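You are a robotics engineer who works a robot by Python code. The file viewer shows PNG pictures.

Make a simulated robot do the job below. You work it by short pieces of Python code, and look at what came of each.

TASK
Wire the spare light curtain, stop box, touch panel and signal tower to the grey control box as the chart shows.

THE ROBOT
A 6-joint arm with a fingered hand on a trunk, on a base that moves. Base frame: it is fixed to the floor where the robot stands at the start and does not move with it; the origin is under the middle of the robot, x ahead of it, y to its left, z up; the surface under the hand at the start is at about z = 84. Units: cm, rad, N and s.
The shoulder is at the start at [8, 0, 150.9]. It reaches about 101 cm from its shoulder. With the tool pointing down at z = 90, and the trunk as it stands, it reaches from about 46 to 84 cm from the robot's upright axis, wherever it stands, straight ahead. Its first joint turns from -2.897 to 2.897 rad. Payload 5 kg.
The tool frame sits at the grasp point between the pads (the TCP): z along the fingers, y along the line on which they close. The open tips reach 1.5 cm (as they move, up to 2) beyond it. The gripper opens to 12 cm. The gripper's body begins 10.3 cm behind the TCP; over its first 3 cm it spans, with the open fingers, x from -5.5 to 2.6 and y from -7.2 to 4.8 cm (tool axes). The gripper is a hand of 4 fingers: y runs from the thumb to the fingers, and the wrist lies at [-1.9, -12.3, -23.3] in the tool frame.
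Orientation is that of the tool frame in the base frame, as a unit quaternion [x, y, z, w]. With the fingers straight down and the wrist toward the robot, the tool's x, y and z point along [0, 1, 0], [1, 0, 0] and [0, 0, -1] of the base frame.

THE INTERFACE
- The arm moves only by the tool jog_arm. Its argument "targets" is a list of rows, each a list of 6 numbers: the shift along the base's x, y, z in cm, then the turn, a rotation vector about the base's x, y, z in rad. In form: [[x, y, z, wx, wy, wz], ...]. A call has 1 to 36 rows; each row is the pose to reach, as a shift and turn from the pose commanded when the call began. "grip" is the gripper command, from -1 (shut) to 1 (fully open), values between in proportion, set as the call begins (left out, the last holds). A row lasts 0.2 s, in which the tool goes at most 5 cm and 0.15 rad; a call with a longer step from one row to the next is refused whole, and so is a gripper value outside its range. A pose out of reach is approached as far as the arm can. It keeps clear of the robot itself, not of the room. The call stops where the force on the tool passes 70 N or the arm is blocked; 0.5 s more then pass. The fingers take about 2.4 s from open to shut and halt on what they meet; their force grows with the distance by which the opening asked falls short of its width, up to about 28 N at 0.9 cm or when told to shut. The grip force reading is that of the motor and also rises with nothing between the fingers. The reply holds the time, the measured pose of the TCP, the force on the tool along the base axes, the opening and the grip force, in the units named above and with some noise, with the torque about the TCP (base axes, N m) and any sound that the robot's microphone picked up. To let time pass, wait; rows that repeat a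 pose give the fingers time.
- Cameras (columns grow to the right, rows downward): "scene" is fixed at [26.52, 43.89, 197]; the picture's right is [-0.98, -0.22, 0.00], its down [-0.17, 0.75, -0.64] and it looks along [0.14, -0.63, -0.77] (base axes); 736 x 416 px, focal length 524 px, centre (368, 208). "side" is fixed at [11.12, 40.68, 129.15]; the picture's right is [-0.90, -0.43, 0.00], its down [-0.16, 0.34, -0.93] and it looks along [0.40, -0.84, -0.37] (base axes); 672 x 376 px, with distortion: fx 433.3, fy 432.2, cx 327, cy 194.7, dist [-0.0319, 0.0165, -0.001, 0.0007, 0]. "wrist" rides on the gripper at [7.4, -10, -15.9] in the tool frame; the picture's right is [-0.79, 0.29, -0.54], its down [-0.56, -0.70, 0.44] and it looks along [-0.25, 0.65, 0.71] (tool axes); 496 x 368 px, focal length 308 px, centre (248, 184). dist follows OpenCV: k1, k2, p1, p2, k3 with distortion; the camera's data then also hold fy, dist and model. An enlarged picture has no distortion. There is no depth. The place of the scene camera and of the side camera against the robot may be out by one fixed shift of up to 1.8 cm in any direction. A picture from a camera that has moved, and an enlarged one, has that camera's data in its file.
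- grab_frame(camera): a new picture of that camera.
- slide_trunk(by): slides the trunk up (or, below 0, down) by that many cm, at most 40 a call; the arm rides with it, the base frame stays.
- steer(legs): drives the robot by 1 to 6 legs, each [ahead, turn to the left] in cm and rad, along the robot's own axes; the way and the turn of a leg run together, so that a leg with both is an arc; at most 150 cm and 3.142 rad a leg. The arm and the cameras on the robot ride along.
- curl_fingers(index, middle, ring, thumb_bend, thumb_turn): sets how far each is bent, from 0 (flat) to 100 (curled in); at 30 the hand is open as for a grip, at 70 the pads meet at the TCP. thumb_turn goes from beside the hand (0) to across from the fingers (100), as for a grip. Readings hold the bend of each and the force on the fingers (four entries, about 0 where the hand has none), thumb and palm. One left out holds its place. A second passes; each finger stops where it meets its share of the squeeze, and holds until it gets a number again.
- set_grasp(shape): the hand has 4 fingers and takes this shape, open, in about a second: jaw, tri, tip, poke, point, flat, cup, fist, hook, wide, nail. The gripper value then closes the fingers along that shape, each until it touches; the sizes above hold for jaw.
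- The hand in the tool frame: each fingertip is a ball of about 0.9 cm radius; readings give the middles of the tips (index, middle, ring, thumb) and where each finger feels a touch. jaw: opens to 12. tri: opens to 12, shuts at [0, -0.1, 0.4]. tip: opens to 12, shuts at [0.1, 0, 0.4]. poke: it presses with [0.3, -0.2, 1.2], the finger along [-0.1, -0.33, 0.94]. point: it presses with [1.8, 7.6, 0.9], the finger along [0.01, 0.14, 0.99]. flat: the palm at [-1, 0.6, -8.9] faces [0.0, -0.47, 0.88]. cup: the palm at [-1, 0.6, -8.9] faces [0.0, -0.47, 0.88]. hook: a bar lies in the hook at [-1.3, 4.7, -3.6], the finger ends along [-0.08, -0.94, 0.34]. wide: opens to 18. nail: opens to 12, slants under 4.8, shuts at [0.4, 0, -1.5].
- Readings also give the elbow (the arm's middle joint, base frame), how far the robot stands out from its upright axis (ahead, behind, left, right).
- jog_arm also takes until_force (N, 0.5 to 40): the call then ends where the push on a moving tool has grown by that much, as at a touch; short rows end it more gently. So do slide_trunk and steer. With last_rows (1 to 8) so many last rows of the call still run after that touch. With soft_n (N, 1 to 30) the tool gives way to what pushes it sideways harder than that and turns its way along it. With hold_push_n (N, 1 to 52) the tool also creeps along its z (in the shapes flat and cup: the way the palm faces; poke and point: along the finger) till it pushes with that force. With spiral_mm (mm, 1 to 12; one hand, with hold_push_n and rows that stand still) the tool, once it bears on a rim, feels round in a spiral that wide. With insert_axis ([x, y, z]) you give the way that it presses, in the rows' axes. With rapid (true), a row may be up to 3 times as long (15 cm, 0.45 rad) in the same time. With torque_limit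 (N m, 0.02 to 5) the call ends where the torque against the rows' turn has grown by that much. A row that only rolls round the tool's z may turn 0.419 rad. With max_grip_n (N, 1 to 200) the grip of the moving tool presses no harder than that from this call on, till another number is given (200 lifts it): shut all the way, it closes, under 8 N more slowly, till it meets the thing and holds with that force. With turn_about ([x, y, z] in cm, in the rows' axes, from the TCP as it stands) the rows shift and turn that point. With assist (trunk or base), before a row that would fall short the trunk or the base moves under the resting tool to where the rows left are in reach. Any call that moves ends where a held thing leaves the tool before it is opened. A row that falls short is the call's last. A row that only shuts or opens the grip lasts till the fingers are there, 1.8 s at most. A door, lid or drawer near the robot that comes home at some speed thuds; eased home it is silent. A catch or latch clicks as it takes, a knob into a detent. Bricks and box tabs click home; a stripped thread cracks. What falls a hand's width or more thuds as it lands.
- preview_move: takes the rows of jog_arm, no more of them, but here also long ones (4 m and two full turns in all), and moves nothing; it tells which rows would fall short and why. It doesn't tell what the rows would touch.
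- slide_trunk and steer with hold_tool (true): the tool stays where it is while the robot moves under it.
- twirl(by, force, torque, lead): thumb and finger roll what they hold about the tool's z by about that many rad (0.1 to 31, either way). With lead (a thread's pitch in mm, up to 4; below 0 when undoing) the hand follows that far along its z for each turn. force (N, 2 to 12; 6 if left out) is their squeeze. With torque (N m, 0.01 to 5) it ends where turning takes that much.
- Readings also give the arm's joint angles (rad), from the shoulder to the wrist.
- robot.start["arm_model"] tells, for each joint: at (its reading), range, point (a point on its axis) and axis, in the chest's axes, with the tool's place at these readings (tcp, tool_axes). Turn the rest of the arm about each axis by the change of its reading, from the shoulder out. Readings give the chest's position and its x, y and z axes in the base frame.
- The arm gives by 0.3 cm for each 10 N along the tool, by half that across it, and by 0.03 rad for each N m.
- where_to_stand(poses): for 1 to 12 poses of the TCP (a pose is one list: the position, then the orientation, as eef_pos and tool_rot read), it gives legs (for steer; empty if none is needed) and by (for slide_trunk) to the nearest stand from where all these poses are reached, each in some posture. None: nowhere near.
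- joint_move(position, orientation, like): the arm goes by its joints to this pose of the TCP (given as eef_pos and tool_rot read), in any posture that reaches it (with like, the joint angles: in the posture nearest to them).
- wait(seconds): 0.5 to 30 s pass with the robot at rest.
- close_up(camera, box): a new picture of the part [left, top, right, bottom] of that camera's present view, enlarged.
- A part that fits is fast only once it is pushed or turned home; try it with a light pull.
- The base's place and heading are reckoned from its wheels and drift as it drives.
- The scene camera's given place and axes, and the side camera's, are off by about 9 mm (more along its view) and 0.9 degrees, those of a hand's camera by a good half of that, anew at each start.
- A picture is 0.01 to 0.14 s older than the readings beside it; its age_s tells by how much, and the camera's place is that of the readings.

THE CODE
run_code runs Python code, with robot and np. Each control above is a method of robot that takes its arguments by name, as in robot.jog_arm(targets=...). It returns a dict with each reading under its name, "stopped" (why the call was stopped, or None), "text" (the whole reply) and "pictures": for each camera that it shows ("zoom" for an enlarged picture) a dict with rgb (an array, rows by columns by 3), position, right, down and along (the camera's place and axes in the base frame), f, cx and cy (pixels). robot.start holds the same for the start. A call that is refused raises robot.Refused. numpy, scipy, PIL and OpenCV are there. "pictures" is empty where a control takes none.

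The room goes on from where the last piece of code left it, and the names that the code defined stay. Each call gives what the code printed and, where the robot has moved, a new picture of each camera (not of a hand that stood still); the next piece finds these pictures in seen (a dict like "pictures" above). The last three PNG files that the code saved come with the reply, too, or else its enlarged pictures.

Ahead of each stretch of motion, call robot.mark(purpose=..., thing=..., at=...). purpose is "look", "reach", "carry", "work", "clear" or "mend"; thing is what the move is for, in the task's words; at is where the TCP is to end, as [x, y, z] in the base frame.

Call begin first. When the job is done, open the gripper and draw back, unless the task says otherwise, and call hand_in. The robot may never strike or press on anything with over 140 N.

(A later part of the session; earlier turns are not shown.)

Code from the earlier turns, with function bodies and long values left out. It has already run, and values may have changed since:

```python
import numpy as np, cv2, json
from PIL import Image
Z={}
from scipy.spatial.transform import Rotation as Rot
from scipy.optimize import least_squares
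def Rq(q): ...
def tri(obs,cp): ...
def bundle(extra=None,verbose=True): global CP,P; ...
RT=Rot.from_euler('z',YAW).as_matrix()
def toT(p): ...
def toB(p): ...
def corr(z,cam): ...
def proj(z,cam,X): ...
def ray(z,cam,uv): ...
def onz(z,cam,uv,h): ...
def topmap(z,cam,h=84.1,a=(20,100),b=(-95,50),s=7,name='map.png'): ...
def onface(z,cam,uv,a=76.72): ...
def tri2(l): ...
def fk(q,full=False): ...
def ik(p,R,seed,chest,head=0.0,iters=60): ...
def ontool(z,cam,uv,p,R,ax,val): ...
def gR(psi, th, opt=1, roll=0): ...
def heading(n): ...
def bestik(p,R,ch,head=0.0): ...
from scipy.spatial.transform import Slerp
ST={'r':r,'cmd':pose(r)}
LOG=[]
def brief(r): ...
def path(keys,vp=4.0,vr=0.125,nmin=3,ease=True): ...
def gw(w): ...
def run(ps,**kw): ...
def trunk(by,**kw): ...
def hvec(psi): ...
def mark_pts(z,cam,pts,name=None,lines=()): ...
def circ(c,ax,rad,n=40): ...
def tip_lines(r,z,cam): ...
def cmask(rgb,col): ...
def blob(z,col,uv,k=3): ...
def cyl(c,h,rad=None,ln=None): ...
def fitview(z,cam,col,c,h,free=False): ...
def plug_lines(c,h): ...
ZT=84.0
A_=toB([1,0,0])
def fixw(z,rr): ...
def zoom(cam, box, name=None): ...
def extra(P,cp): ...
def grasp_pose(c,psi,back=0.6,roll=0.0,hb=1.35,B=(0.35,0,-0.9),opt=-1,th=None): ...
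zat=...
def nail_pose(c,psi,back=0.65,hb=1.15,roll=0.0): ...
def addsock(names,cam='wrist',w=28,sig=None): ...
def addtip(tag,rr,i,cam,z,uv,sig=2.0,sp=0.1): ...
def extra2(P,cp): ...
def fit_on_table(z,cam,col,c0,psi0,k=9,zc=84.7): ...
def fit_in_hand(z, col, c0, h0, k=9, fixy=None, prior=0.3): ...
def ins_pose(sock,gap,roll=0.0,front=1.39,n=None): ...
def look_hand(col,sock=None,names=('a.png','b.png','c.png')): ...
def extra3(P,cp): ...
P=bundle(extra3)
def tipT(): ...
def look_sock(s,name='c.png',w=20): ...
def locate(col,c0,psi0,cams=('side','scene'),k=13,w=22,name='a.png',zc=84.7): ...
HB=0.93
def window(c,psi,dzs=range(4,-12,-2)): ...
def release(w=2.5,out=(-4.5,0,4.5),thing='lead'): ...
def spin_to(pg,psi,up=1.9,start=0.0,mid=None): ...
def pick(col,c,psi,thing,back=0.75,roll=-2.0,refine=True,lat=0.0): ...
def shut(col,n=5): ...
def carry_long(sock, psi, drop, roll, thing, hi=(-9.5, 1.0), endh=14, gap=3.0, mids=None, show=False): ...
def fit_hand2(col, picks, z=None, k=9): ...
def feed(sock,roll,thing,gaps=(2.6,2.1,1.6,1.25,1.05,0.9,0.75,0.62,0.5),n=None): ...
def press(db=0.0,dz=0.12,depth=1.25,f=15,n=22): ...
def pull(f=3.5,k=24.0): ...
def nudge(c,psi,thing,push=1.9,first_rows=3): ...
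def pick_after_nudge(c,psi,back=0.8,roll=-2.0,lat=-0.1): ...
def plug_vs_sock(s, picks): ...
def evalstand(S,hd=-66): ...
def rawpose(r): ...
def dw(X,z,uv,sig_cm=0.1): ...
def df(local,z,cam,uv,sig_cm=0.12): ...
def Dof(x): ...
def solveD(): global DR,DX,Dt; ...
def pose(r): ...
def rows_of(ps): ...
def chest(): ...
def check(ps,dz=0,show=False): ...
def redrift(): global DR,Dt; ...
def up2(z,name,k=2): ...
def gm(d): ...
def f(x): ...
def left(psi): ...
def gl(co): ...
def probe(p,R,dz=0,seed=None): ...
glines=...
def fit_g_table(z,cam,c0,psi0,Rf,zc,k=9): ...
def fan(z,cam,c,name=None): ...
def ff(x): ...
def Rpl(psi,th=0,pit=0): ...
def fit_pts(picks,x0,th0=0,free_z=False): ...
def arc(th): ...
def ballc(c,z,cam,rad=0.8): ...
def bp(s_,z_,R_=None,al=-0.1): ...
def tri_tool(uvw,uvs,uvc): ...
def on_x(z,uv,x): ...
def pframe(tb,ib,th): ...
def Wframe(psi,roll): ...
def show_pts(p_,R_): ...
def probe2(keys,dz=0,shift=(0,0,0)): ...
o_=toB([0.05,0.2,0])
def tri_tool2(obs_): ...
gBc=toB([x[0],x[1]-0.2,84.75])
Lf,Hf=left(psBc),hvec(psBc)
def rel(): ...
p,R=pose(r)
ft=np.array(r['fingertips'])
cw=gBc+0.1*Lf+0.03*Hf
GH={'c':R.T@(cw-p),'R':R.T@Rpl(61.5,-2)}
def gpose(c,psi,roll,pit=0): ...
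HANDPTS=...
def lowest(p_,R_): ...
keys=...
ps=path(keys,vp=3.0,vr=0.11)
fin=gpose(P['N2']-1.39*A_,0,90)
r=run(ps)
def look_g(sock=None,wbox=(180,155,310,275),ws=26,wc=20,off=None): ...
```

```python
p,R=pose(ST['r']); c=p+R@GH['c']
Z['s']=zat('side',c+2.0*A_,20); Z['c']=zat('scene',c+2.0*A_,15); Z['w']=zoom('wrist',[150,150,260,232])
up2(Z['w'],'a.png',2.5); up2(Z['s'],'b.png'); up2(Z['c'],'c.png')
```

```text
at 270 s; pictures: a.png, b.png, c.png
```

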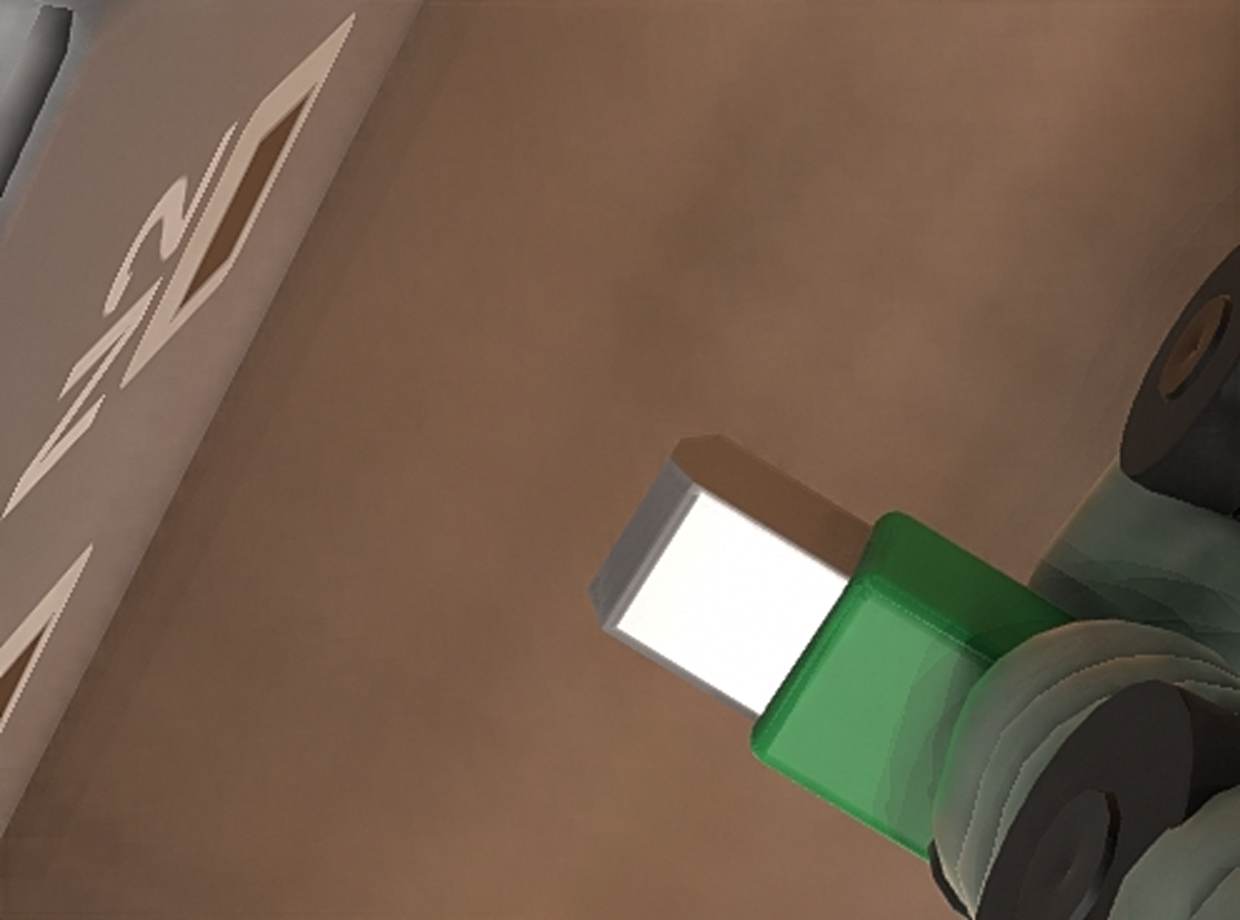

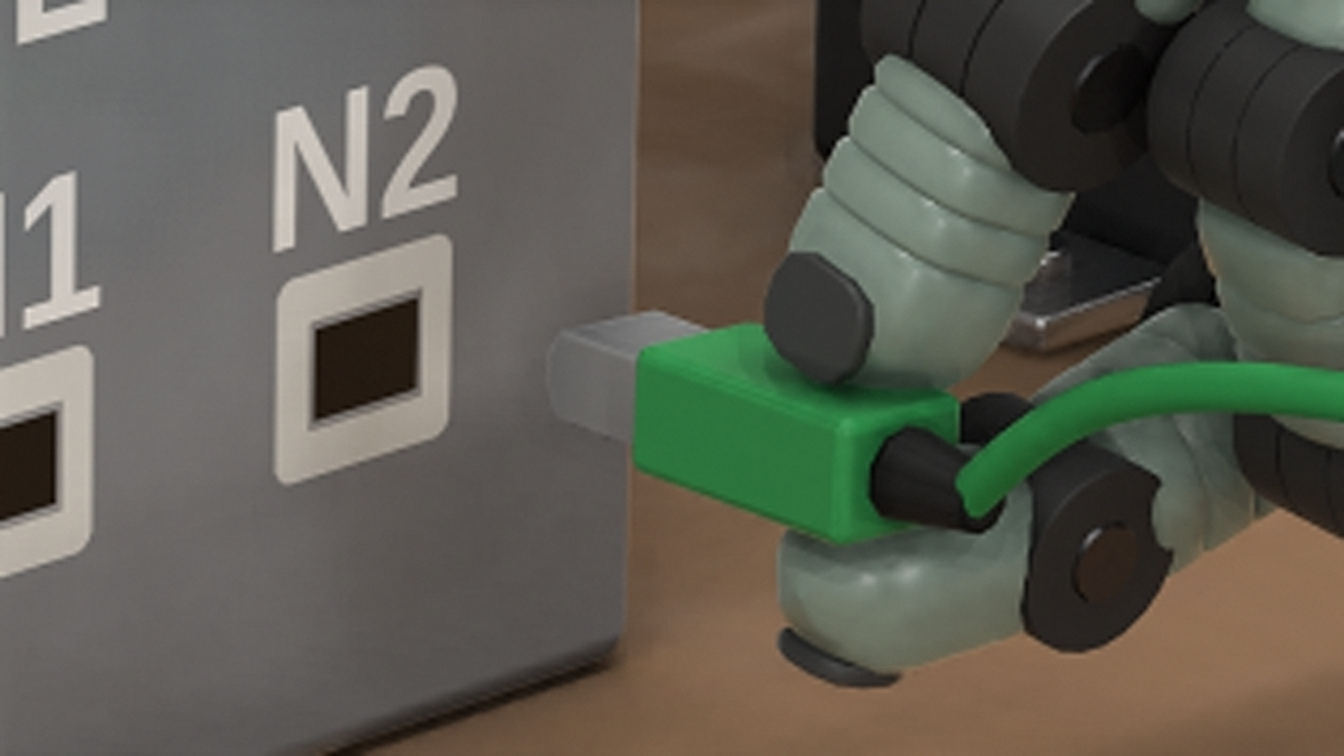

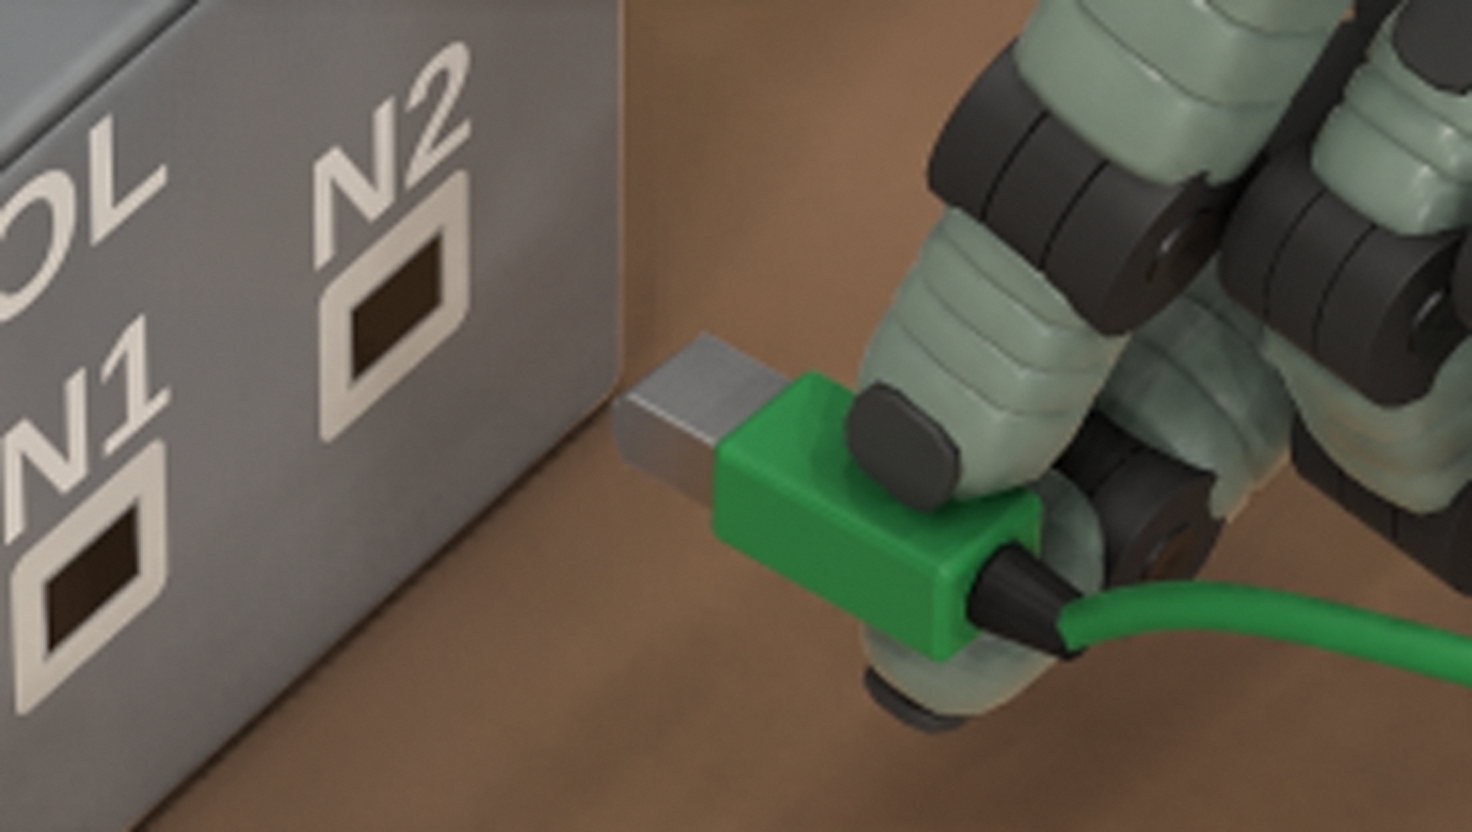

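```python
L2,W2,H2=1.36,0.54,0.72
GC={'FTL':[L2,W2,-H2],'FTR':[L2,W2,H2],'FBL':[L2,-W2,-H2],'FBR':[L2,-W2,H2],'RTL':[-L2,W2,-H2],'RTR':[-L2,W2,H2],'RBL':[-L2,-W2,-H2],'RBR':[-L2,-W2,H2],
    'bTL':[2.51,.4,-.575],'bTR':[2.51,.4,.575],'bBL':[2.51,-.4,-.575],'bBR':[2.51,-.4,.575],'tTL':[2.78,.13,-.56],'tTR':[2.78,.13,.56],'tBR':[2.78,-.13,.56]}
SQ={'TL':[0,.65,.465],'TR':[0,-.65,.465],'BR':[0,-.65,-.465],'BL':[0,.65,-.465]}
def fit_plug(sock,views,x0=None):
    # views: (zoom,cam,scale,plug picks,socket picks); returns the plug pose in the frame of the socket model
    p,R=pose(ST['r']); c0=p+R@GH['c']; Rm0=R@GH['R']; offs=[]
    for z,cam,k,pp_,sp in views:
        if sp: offs.append(np.mean([np.array(uv)/k-proj(z,cam,P[sock]+toB(SQ[n]))[0] for n,uv in sp.items()],0))
        else: offs.append(np.zeros(2))
    def f(x):
        c=c0+x[:3]; Rm=Rot.from_rotvec(x[3:6]).as_matrix()@Rm0; out=[]
        for (z,cam,k,pp_,sp),of in zip(views,offs):
            sc=z['f']/np.linalg.norm(c-z['position'])
            for n,uv in pp_.items(): out.append((proj(z,cam,c+Rm@np.array(GC[n]))[0]+of-np.array(uv)/k)/sc)
        return np.r_[np.concatenate(out),x[3:6]*0.1]
    s=least_squares(f,np.zeros(6)); c=c0+s.x[:3]; Rm=Rot.from_rotvec(s.x[3:6]).as_matrix()@Rm0
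    err=np.degrees(toT(Rot.from_matrix(Rm@Rpl(0,90).T).as_rotvec()))
    print('socket offsets cm',[(of/(v[0]['f']/np.linalg.norm(c0-v[0]['position']))).round(2) for v,of in zip(views,offs)])
    print('shift',toT(s.x[:3]),'res',np.abs(s.fun).mean().round(3),np.abs(s.fun).max().round(2),'| tip-socket',toT(c+Rm@[2.78,0,0]-P[sock]),'roll,pitch,yaw err',err)
    return c,Rm
V=[(Z['s'],'side',2,dict(FTL=(638,352),FBL=(636,468),RTL=(843,426),RBL=(838,545),RTR=(960,396),FTR=(745,322),bTL=(562,334),bTR=(660,310),bBL=(562,418)),dict(TL=(314,330),TR=(420,297),BR=(417,388),BL=(313,423))),
   (Z['c'],'scene',2,dict(FTL=(716,447),FTR=(812,370),FBL=(713,531),RTL=(943,577),RBL=(938,664),RTR=(1041,495),bTL=(628,395),bTR=(704,331),bBL=(626,460)),dict(TL=(352,312),TR=(442,234),BR=(441,305),BL=(351,384))),
   (Z['w'],'wrist',2.5,dict(bTL=(605,628),bTR=(696,484),bBR=(720,434),tTL=(589,591),tTR=(671,455),tBR=(680,440),FTL=(750,752),FTR=(857,577),FBR=(891,510)),dict(BR=(307,95),TR=(261,145),TL=(181,305),BL=(230,256)))]
for sub in ([0,1],[0,2],[1,2],[0,1,2]): c,Rm=fit_plug('N2',[V[i] for i in sub])
```

```text
socket offsets cm [array([-0.01, -0.01]), array([-0.01,  0.01])]
shift [0.18 0.22 0.03] res 0.014 0.07 | tip-socket [-2.94  0.01  0.84] roll,pitch,yaw err [ 1.85  1.75 -2.23]
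socket offsets cm [array([-0.01, -0.01]), array([ 0.21, -0.16])]
shift [0.11 0.27 0.06] res 0.023 0.09 | tip-socket [-3.01  0.06  0.87] roll,pitch,yaw err [ 1.87  1.71 -2.06]
socket offsets cm [array([-0.01,  0.01]), array([ 0.21, -0.16])]
shift [0.12 0.27 0.08] res 0.026 0.09 | tip-socket [-2.99  0.06  0.88] roll,pitch,yaw err [ 3.07  1.98 -2.31]
socket offsets cm [array([-0.01, -0.01]), array([-0.01,  0.01]), array([ 0.21, -0.16])]
shift [0.12 0.27 0.07] res 0.024 0.09 | tip-socket [-2.99  0.06  0.88] roll,pitch,yaw err [ 2.1   1.76 -2.21]
at 270 s; pictures: none, as the robot has not moved
```

```python
p,R=pose(ST['r']); pc,Rc=ST['cmd']; print('cmd-actual',toT(pc-p),np.degrees(Rot.from_matrix(Rc@R.T).as_rotvec()))
GH={'c':R.T@(c-p),'R':R.T@Rm}
def gins(sock,gap,db=0,dz=0): return gpose(P[sock]-(gap+2.78)*A_+toB([0,db,dz]),0,90)
ps=path([gins('N2',1.8,0,0.25),gins('N2',0.8)],vp=0.7,vr=0.03)
robot.mark(purpose='carry',thing='green lead',at=gins('N2',-1.39)[0].tolist())
r=run(ps,max_grip_n=36); print(r['bend'],r.get('touch'))
p,R=pose(r); c=p+R@GH['c']; print('model tip-socket',toT(c+R@GH['R']@[2.78,0,0]-P['N2']))
Z['s']=zat('side',P['N2']-2.0*A_,16); Z['c']=zat('scene',P['N2']-2.0*A_,13); Z['w']=zoom('wrist',[160,155,260,230])
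up2(Z['w'],'a.png',2.5); up2(Z['s'],'b.png'); up2(Z['c'],'c.png')
```

```text
cmd-actual [-0.11  0.09  0.  ] [ 0.37 -0.39 -0.13]
t 271.2 stop stopped in row 4: the held thing left the tool; the commanded pose is now the measured one | T [ 70.05 -36.01  90.54] F(T) [ 0.04 -0.09  0.2 ] M(T) [-0.03 -0.01  0.  ] w 0.79 gf 0.1
   tips [0.8, 2.82, 0.6] [0.12, 0.88, -0.35] ff [0.0, 0.0, 0.0, 0.0, 0.1, 0.1] q [-0.723, 0.417, 0.0, 1.353, 0.511, -1.782, 1.365] chest z 143.9 sound None
[57.0, 93.0, 95.0, 78.0, 100.0] None
model tip-socket [-2.22 -0.03  0.4 ]
at 271 s; pictures: scene, wrist, side, a.png, b.png, c.png
```

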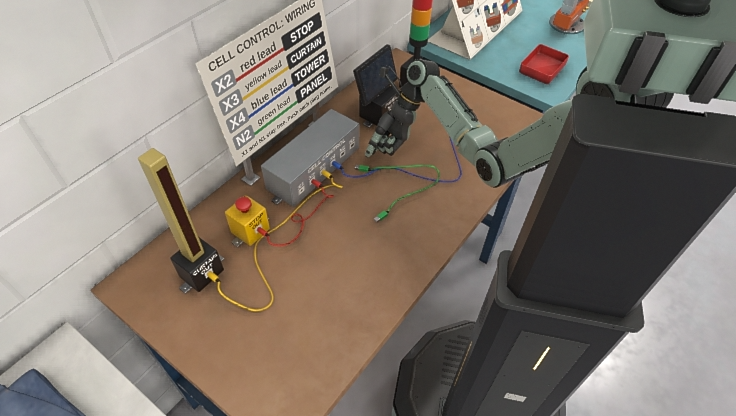

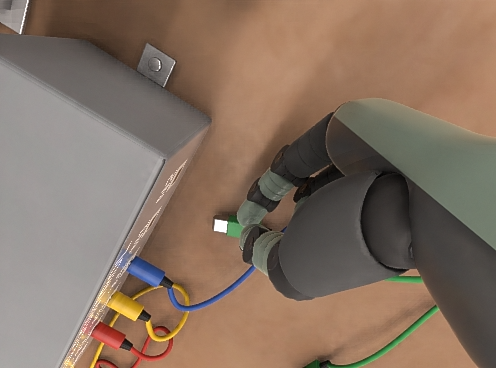

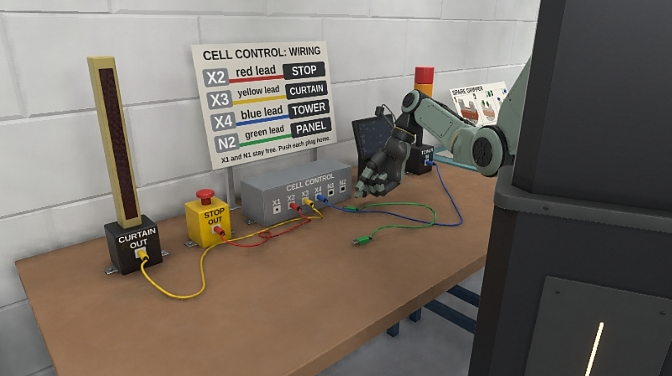

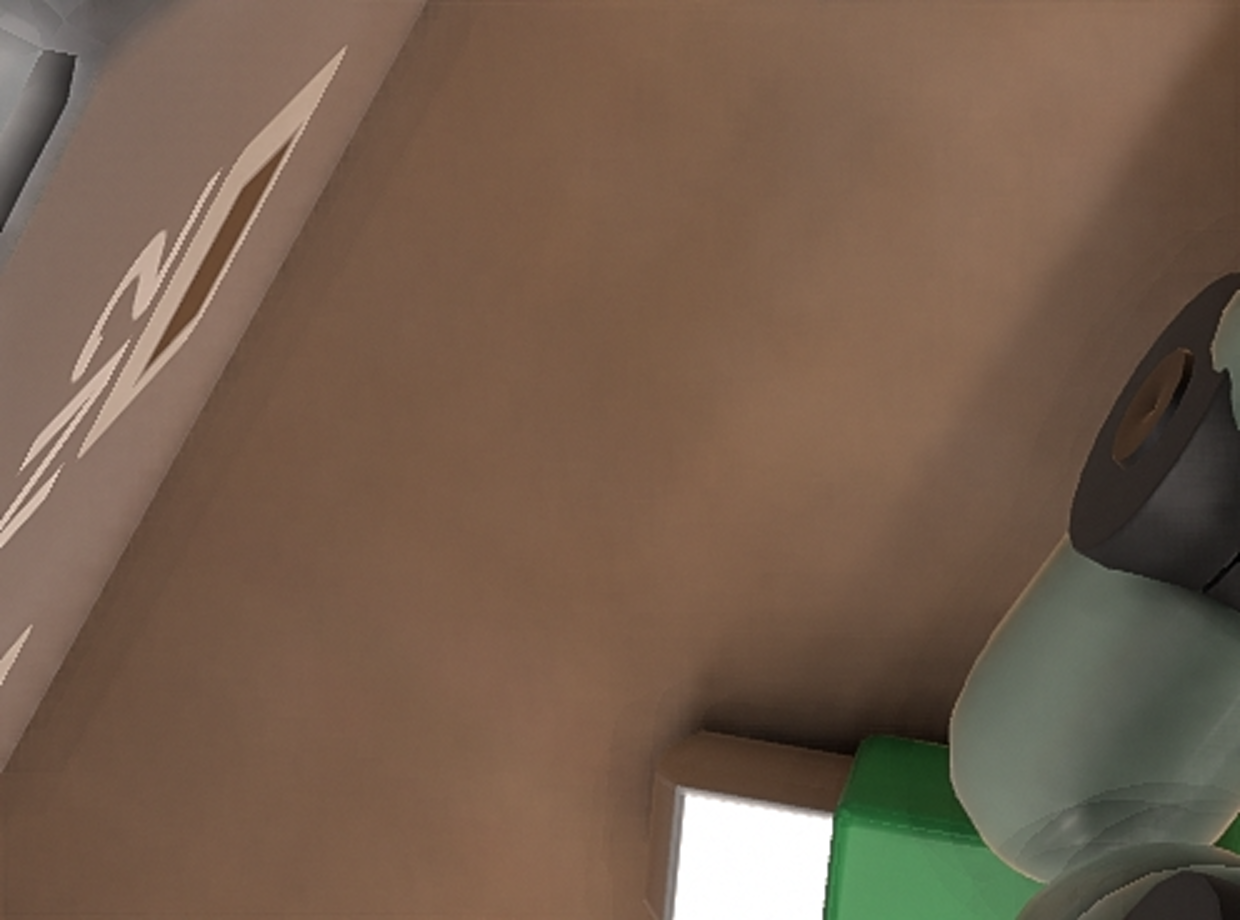

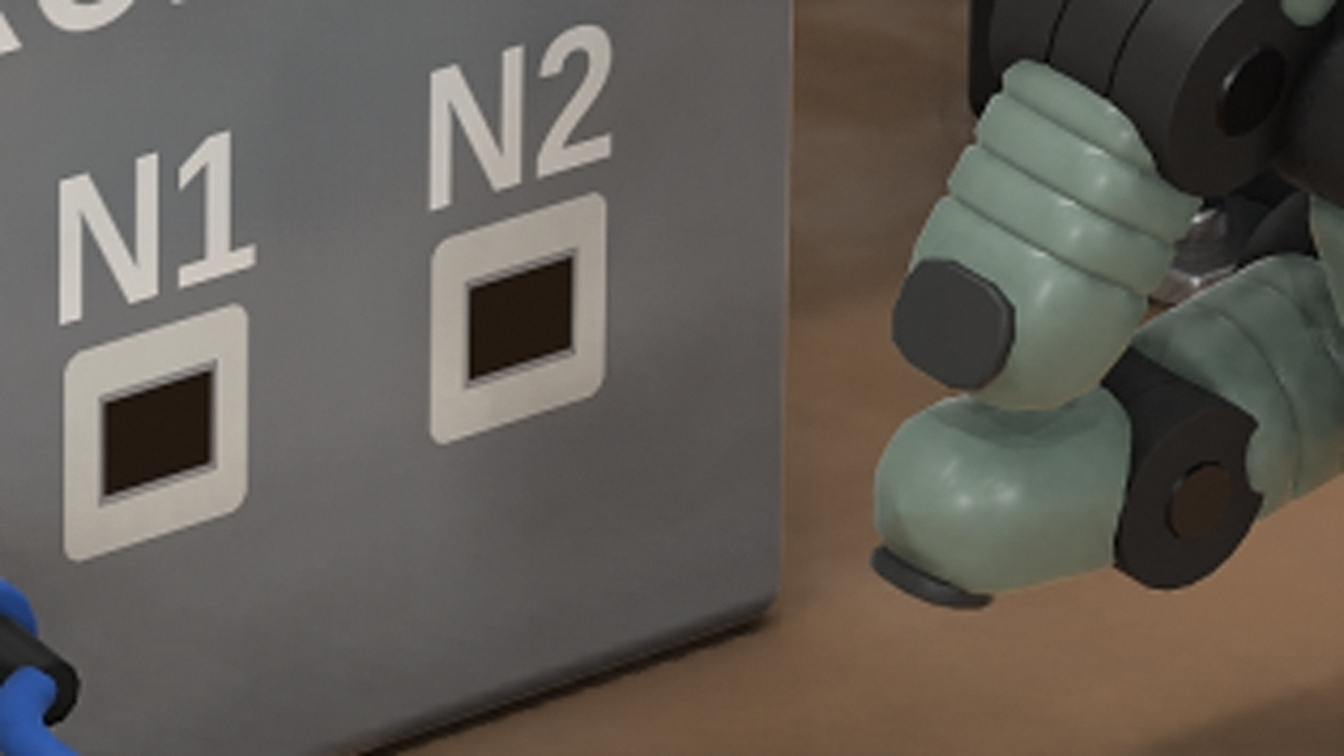

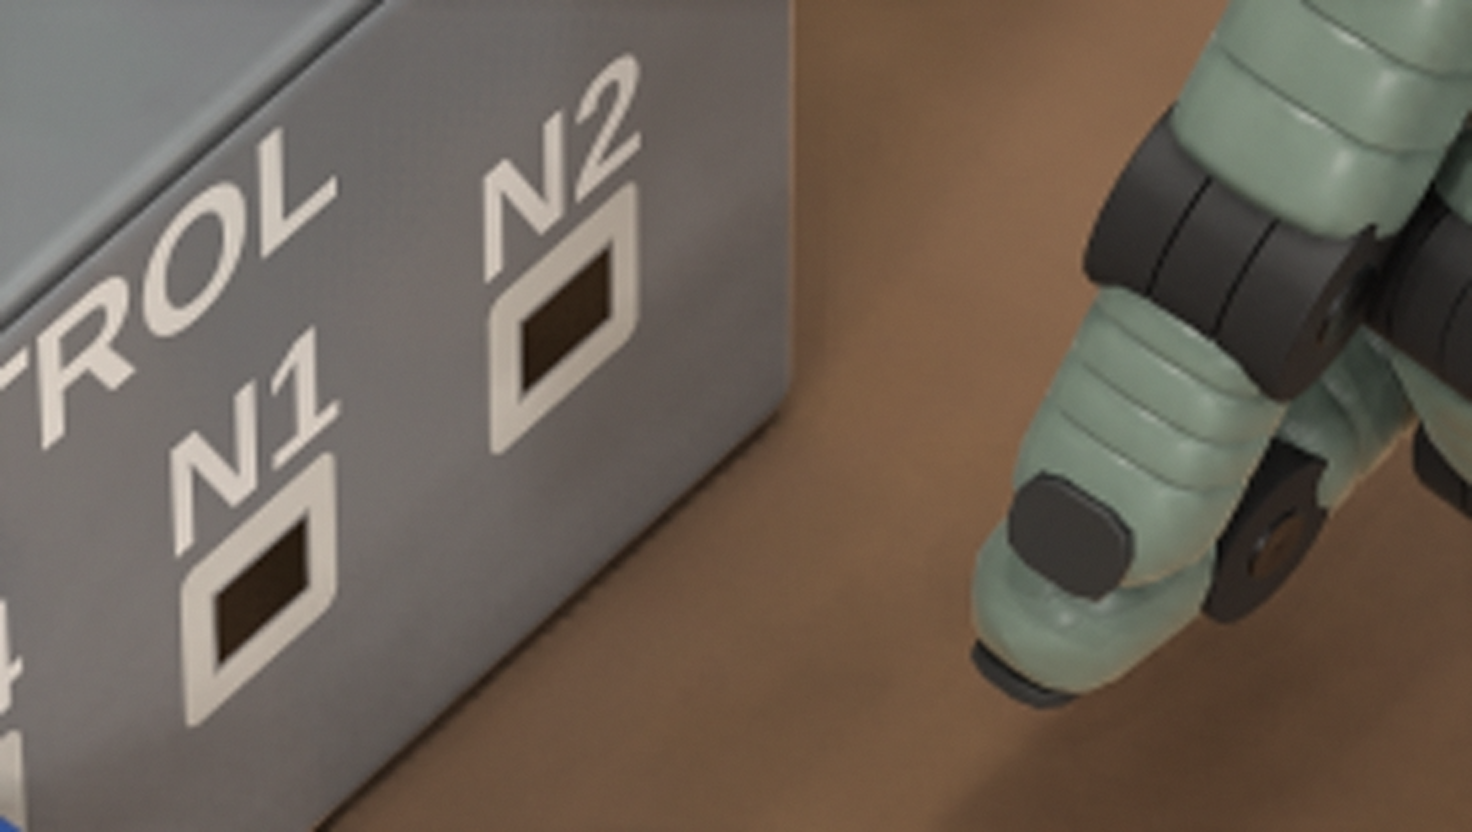

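```python
c1=toB([69,-35,84.6]); c2_=toB([53,-22,84.6])
Z['s']=zat('side',c1,24); Z['c']=zat('scene',c1,18); up2(Z['s'],'a.png'); up2(Z['c'],'b.png')
Z['s2']=zat('side',c2_,24); Z['c2']=zat('scene',c2_,18)
Image.fromarray(np.hstack([Z['s2']['rgb'],Z['c2']['rgb'][19:397]])).save('c.png')
```

```text
at 271 s; pictures: a.png, b.png, c.png
```

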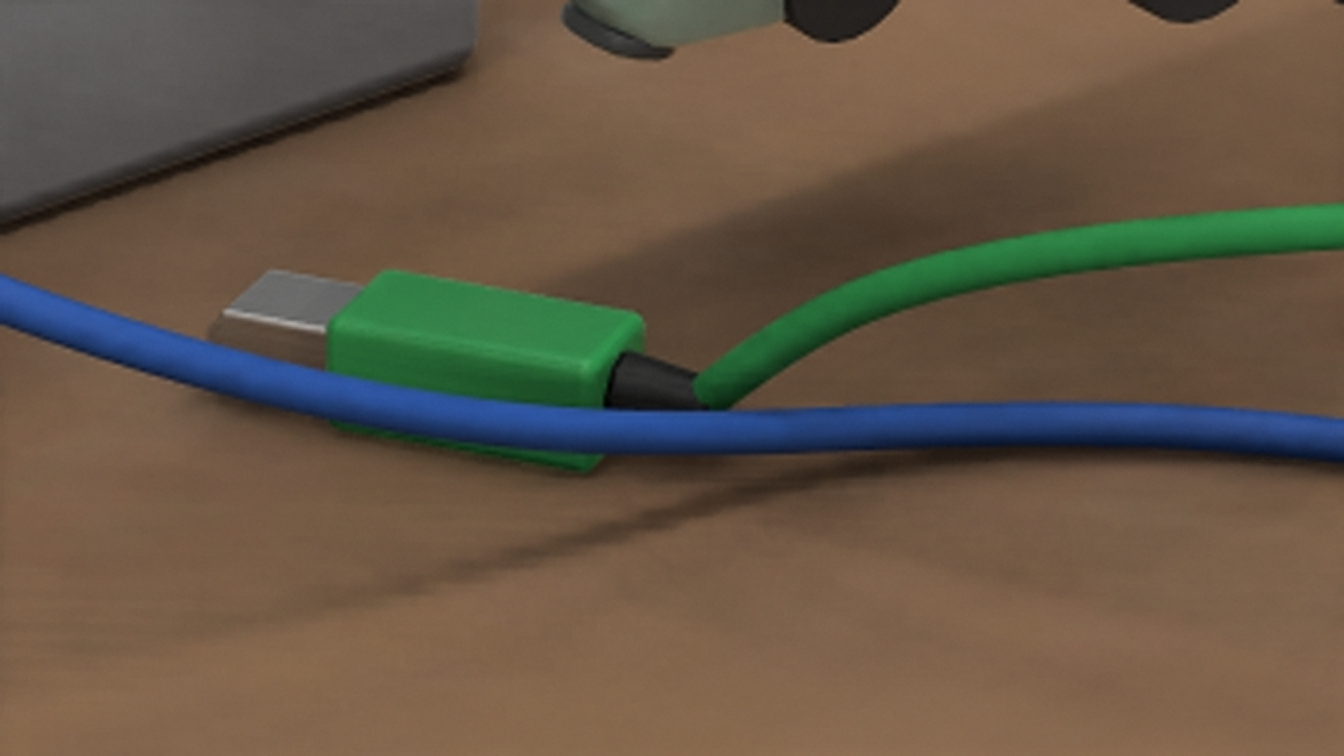

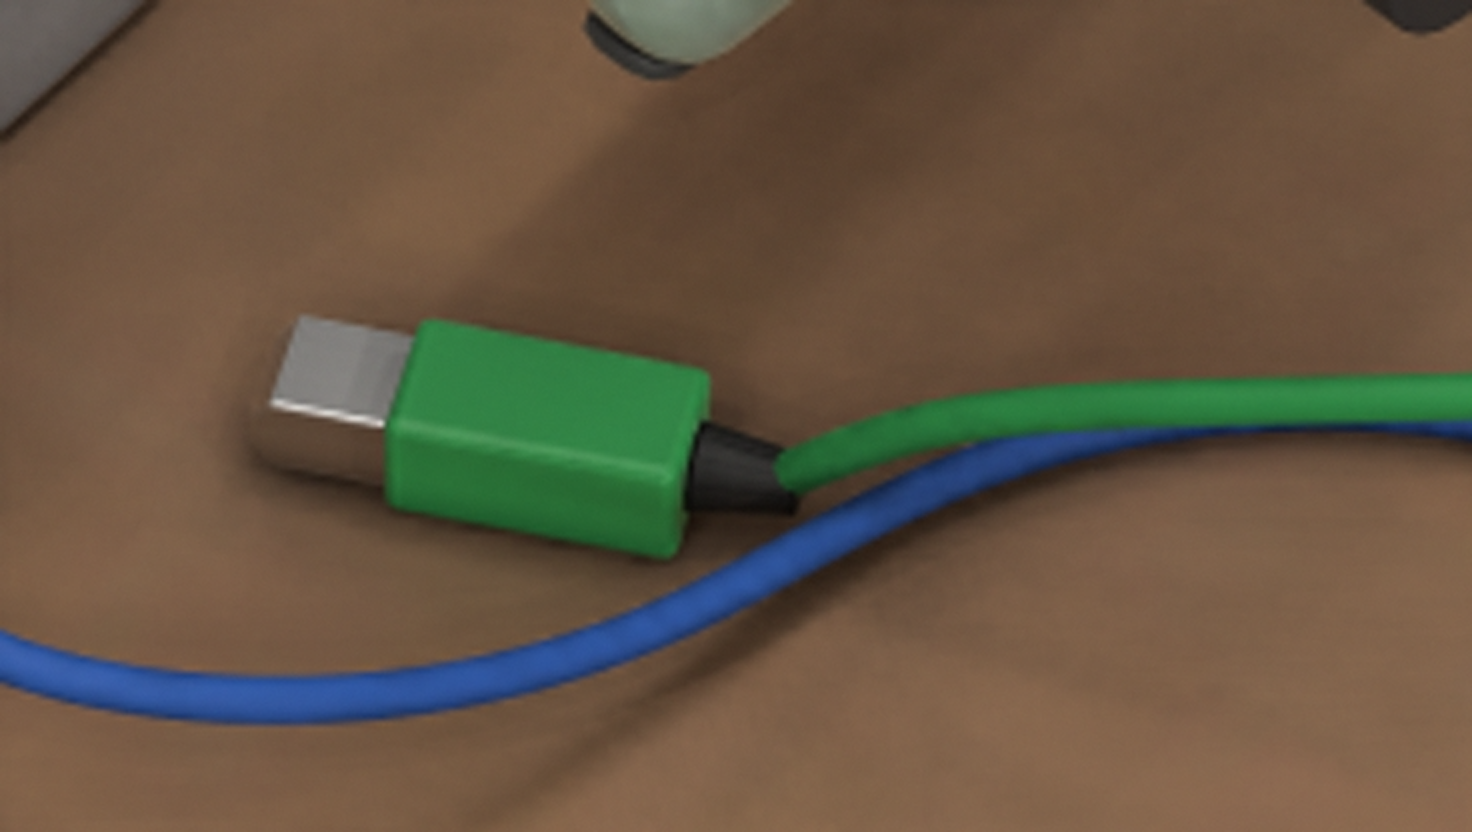

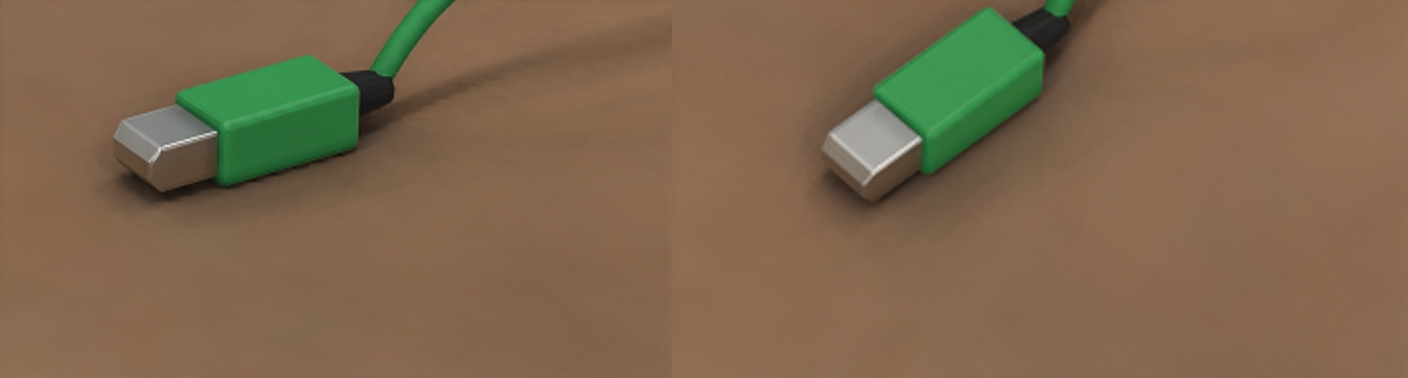

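```python
def fit_flat(picks,x0):
    def f(x):
        Rm=Rpl(x[2],x[3],x[5]); c=toB([x[0],x[1],x[4]]); out=[]
        for z,cam,k,pp_ in picks:
            for n,uv in pp_.items():
                X=c+Rm@np.array(GC[n]); sc=z['f']/np.linalg.norm(X-z['position']); out.append((proj(z,cam,X)[0]-np.array(uv)/k)/sc)
        out.append([(x[4]-84.57)*1.0]); return np.concatenate(out)
    s=least_squares(f,[x0[0],x0[1],x0[2],90,84.57,0]); print('a,b,psi,roll,z,pitch',s.x.round(2),'res',np.abs(s.fun).mean().round(3)); return s.x
xB=fit_flat([(Z['s'],'side',2,dict(FTL=(328,320),FTR=(384,268),RTR=(646,316),RTL=(590,368),RBL=(588,474),FBL=(330,428),bTL=(222,313),bTR=(270,268))),
             (Z['c'],'scene',2,dict(FTL=(386,422),FTR=(422,317),RTR=(712,371),RTL=(676,474),RBL=(672,561),FBL=(386,505),bTL=(270,403),bTR=(302,314)))],[69,-35,20])
xA=fit_flat([(Z['s2'],'side',1,dict(FTL=(221,126),FTR=(176,93),RTR=(311,54),RTL=(360,88),RBL=(358,150),FBL=(221,187),bTL=(163,148),bTR=(122,120))),
             (Z['c2'],'scene',1,dict(FTL=(925-672,133+19),FTR=(874-672,90+19),RTR=(991-672,6+19),RTL=(1045-672,51+19),FBL=(926-672,176+19),bTL=(876-672,168+19),bTR=(834-672,133+19)))],[53,-22,85])
def curve3(z1,cam1,pts1,z2,cam2,pts2):
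    from scipy.interpolate import splprep,splev
    t,_=splprep(np.array(pts2,float).T,s=0,k=min(3,len(pts2)-1)); C=np.array(splev(np.linspace(0,1,400),t)).T; out=[]
    for uv in pts1:
        o,d=ray(z1,cam1,uv); hs=np.linspace(84.0,89,251); X=o+d*((hs-o[2])/d[2])[:,None]; u=proj(z2,cam2,X)
        D=np.linalg.norm(u[:,None]-C[None],axis=2).min(1); i=D.argmin(); out.append(np.r_[toT(X[i]),D[i]])
    return np.array(out)
blue=curve3(Z['c'],'scene',np.array([(10,660),(150,693),(300,702),(450,685),(600,642),(750,575),(900,495),(1050,445)])/2,Z['s'],'side',np.array([(-150,235),(0,297),(150,355),(330,400),(500,425),(700,432),(900,428),(1100,424),(1340,440)])/2)
gBf=toB([xB[0],xB[1],84.57]); hB,lB=hvec(xB[2]),left(xB[2])
for b_ in blue: X=toB(b_[:3]); print(b_.round(1),'along %.1f left %.1f'%((X-gBf)@hB,(X-gBf)@lB))
green=curve3(Z['c'],'scene',np.array([(800,468),(900,432),(1050,405),(1250,398),(1450,395)])/2,Z['s'],'side',np.array([(700,395),(800,325),(900,280),(1050,250),(1200,235),(1340,225)])/2)
for b_ in green: X=toB(b_[:3]); print('green',b_.round(1),'along %.1f left %.1f'%((X-gBf)@hB,(X-gBf)@lB))
Z['c3']=zoom('scene',[280,110,500,260]); topmap(Z['c3'],'scene',h=84.5,a=(30,85),b=(-70,-5),s=12,name='a.png')
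Z['s3']=zoom('side',[310,170,470,260],'b.png')
```

```text
a,b,psi,roll,z,pitch [ 70.18 -33.67  24.11  90.6   84.65  -0.26] res 0.02
a,b,psi,roll,z,pitch [ 55.37 -22.85  79.45  91.18  84.62  -0.5 ] res 0.032
[ 70.4 -26.1  87.9   0.2] along 3.3 left 6.8
[ 69.5 -26.9  87.5   0.2] along 2.1 left 6.5
[ 68.7 -28.1  86.8   0.3] along 0.9 left 5.7
[ 68.1 -29.5  86.2   0.3] along -0.2 left 4.6
[ 67.7 -31.2  85.6   0.6] along -1.3 left 3.3
[ 67.4 -33.1  85.1   0.6] along -2.3 left 1.6
[ 67.2 -35.1  84.6   0.4] along -3.3 left -0.1
[ 66.6 -36.6  84.4   0.8] along -4.5 left -1.3
green [ 67.9 -34.5  85.1   0.3] along -2.4 left 0.2
green [ 67.  -34.8  85.9   0.3] along -3.4 left 0.3
green [ 65.6 -35.2  86.7   0.3] along -4.8 left 0.4
green [ 63.9 -36.   87.3   0.3] along -6.6 left 0.5
green [ 62.3 -36.8  87.8   0.3] along -8.4 left 0.4
at 271 s; pictures: a.png, b.png
```

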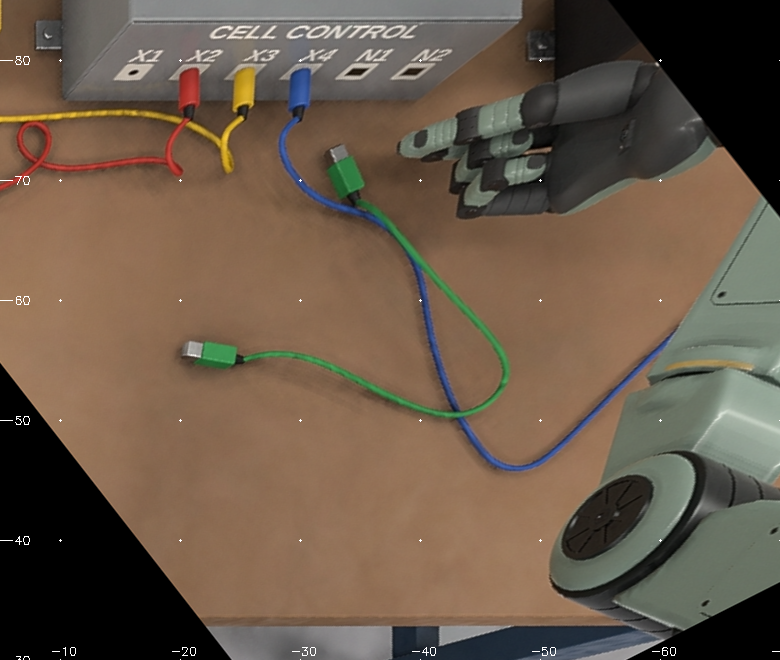

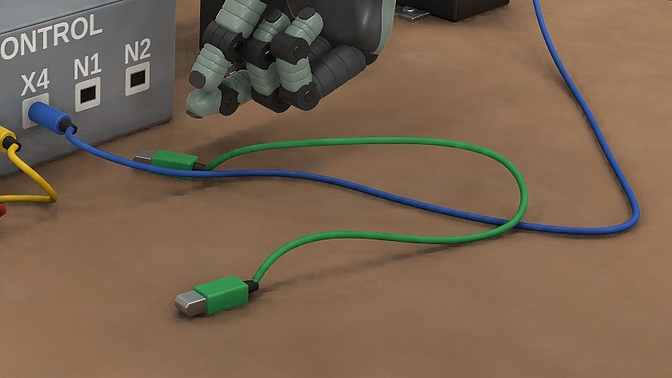

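```python
o_=toB([0.1,0.22,0])            # fixed-camera place minus hand-model place, here
gBc=gBf-o_; psBc=xB[2]; Lf,Hf=left(psBc),hvec(psBc)
pg,Rg=nail_pose(gBc,psBc,back=0.72,hb=HB,roll=-1); print(toT(pg))
p0,R0=ST['cmd']; sl=Slerp([0,1],Rot.from_matrix([R0,Rg]))
ps=path([((p0+pg)/2*[1,1,0]+toB([-1.2,0,90.6]),sl(0.5).as_matrix()),(pg+[0,0,4.6],sl(0.93).as_matrix()),(pg+[0,0,3.0],Rg)],vp=2.5,vr=0.11); check(ps)
for p_,R_ in ps: print(toT(p_).round(1),lowest(p_,R_),toT(p_+R_@np.array(HANDPTS['cam'][0])).round(0))
pv=robot.preview_move(targets=rows_of(ps+[(pg,Rg)]))['text']; print(pv[:200])
if pv.startswith('every row'):
    robot.mark(purpose='mend',thing='green lead',at=pg.tolist())
    r=run(ps,grip=gw(2.6),max_grip_n=14); print(r['shape'],r['bend'])
    p,R=pose(r); ft=np.array(r['fingertips']); ib,tb=p+R@ft[0],p+R@ft[3]; rel()
    Z['w']=zoom('wrist',[170,190,320,310]); Z['s']=zat('side',gBc+[0,0,1],36); Z['c']=zat('scene',gBc+[0,0,1],28)
    Image.fromarray(np.hstack([Z['w']['rgb'],mark_pts(Z['w'],'wrist',[ib,tb],None,glines(gBc,Rpl(psBc,90)))])).save('a.png')
    mark_pts(Z['s'],'side',[ib+o_,tb+o_],'b.png'); mark_pts(Z['c'],'scene',[ib+o_,tb+o_],'c.png')
```

```text
[ 69.15 -34.44  83.35]
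rows 14 ik worst 0.0 q end [-1.26  0.27  0.    1.53 -0.63 -1.58  1.21] min [-1.26  0.27  0.    1.38 -0.63 -1.82  1.18] max [-0.73  0.41  0.    1.65  0.48 -1.58  1.36]
[ 69.9 -36.   90.5] ('DIP', np.float64(2.7)) [ 74. -46. 107.]
[ 69.5 -35.9  90.6] ('DIP', np.float64(3.0)) [ 74. -45. 108.]
[ 69.2 -35.8  90.6] ('DIP', np.float64(3.3)) [ 74. -43. 109.]
[ 68.8 -35.6  90.6] ('DIP', np.float64(3.7)) [ 74. -41. 110.]
[ 68.6 -35.5  90.6] ('DIP', np.float64(4.1)) [ 73. -39. 110.]
[ 68.5 -35.4  90.6] ('DIP', np.float64(4.5)) [ 73. -36. 110.]
[ 68.4 -35.2  90.6] ('DIP', np.float64(4.8)) [ 73. -34. 110.]
[ 68.5 -35.1  90.5] ('DIP', np.float64(5.1)) [ 73. -32. 110.]
[ 68.6 -34.9  90.2] ('DIP', np.float64(5.2)) [ 73. -30. 109.]
[ 68.9 -34.7  89.7] ('DIP', np.float64(5.1)) [ 73. -28. 108.]
[ 69.  -34.5  89. ] ('DIP', np.float64(4.8)) [ 73. -26. 107.]
[ 69.1 -34.4  88.2] ('DIP', np.float64(4.3)) [ 72. -24. 105.]
[ 69.2 -34.4  87.1] ('DIP', np.float64(3.5)) [ 72. -23. 103.]
[ 69.2 -34.4  86.4] ('DIP', np.float64(2.9)) [ 72. -22. 102.]
every row is in reach
fingertips at the last pose, as now bent (base frame): [[48.8, -62.9, 82.9], [46.9, -59.5, 88.9], [44.8, -59.0, 90.0], [48.2, -60.8, 83.7]]
t 274.5 stop None | T [ 69.07 -34.31  86.38] F(T) [-0.43 -0.52 -0.8 ] M(T) [-0.01 -0.02 -0.02] w 2.62 gf 0.1
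   tips [0.39, 2.18, -1.5] [0.27, -2.32, -1.66] ff [0.0, 0.0, 0.0, 0.1, 0.0, 0.0] q [-1.262, 0.269, 0.0, 1.525, -0.635, -1.58, 1.208] chest z 143.92 sound None
nail [71.0, 93.0, 95.0, 48.0, 100.0]
thumb left 2.38 along -0.83 z 3.99 | index left -2.12 along -0.69 z 3.92
at 275 s; pictures: scene, wrist, side, a.png, b.png, c.png
```

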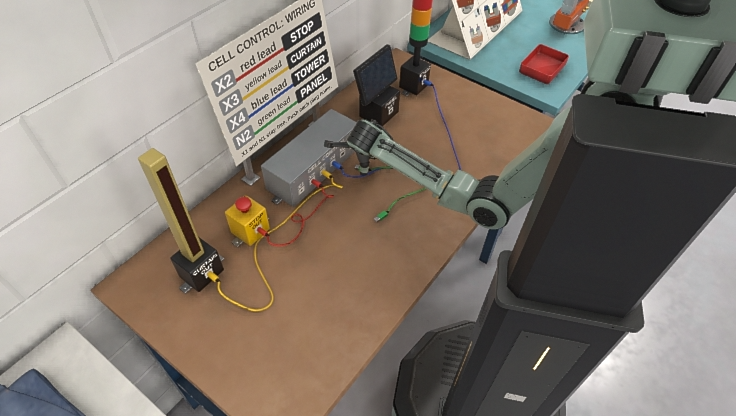

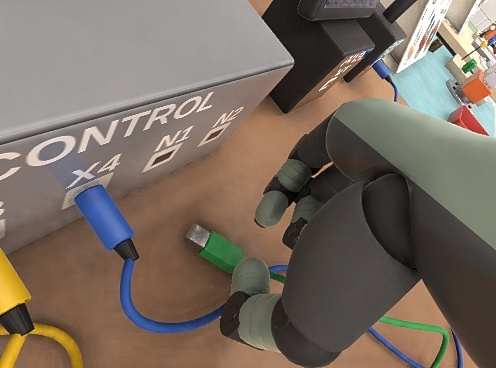

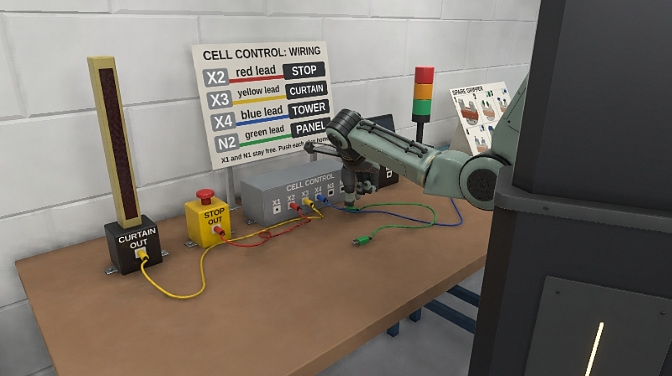

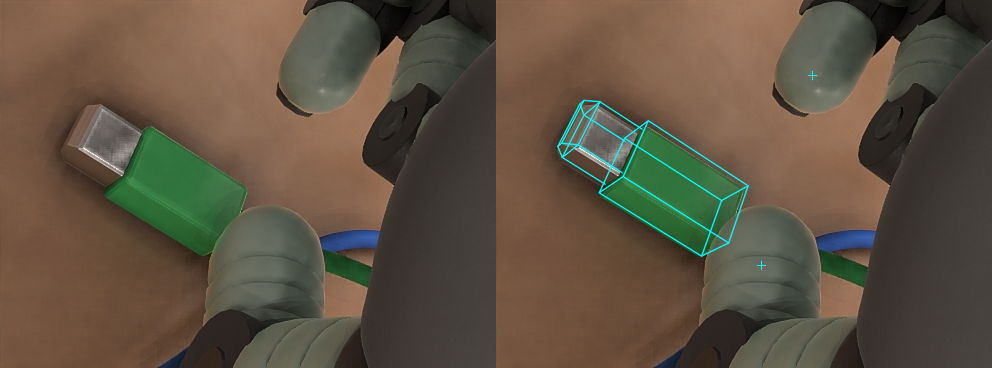

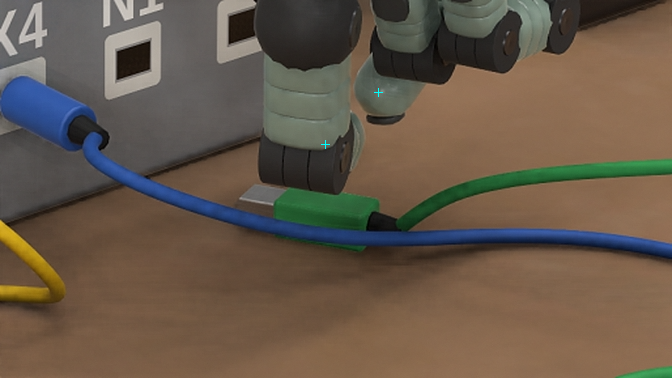

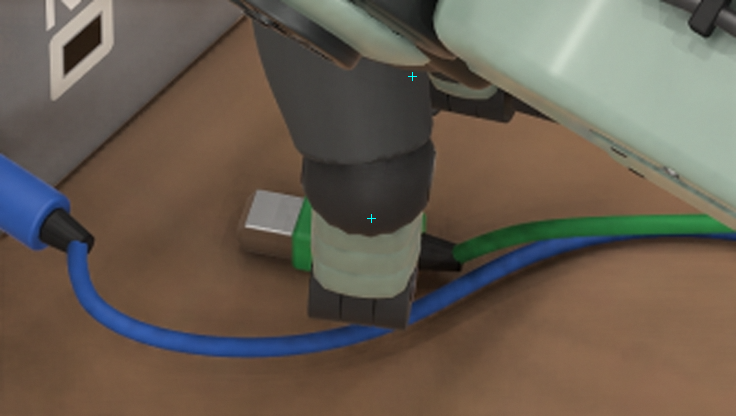

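```python
def on_tool_x(z,cam,uv,x):
    o,d=ray(z,cam,uv); o=R.T@(o-o_-p); d=R.T@d; return (o+d*(x-o[0])/d[0]).round(2)
print('ring DIP cap',[on_tool_x(Z['s'],'side',(510,47),x) for x in (-4.3,-4.6)])
print('mid DIP cap',[on_tool_x(Z['s'],'side',(444,62),x) for x in (-2.1,-2.4)])
print('ring PIP cap',[on_tool_x(Z['s'],'side',(570,27),x) for x in (-4.9,-5.3)])
print('thumb DIP cap',[on_tool_x(Z['s'],'side',(346,166),x) for x in (-0.7,-0.9)])
Z['s2']=zat('side',gBc+[0,0,4.5]-2*Hf,32); up2(Z['s2'],'a.png')
```

```text
ring DIP cap [array([-4.3 ,  0.05, -4.42]), array([-4.6 , -0.84, -4.79])]
mid DIP cap [array([-2.1 ,  0.78, -3.36]), array([-2.4 , -0.06, -3.72])]
ring PIP cap [array([-4.9 ,  3.57, -3.84]), array([-5.3 ,  2.32, -4.34])]
thumb DIP cap [array([-0.7 , -3.22, -1.51]), array([-0.9 , -3.74, -1.75])]
at 275 s; pictures: a.png
```

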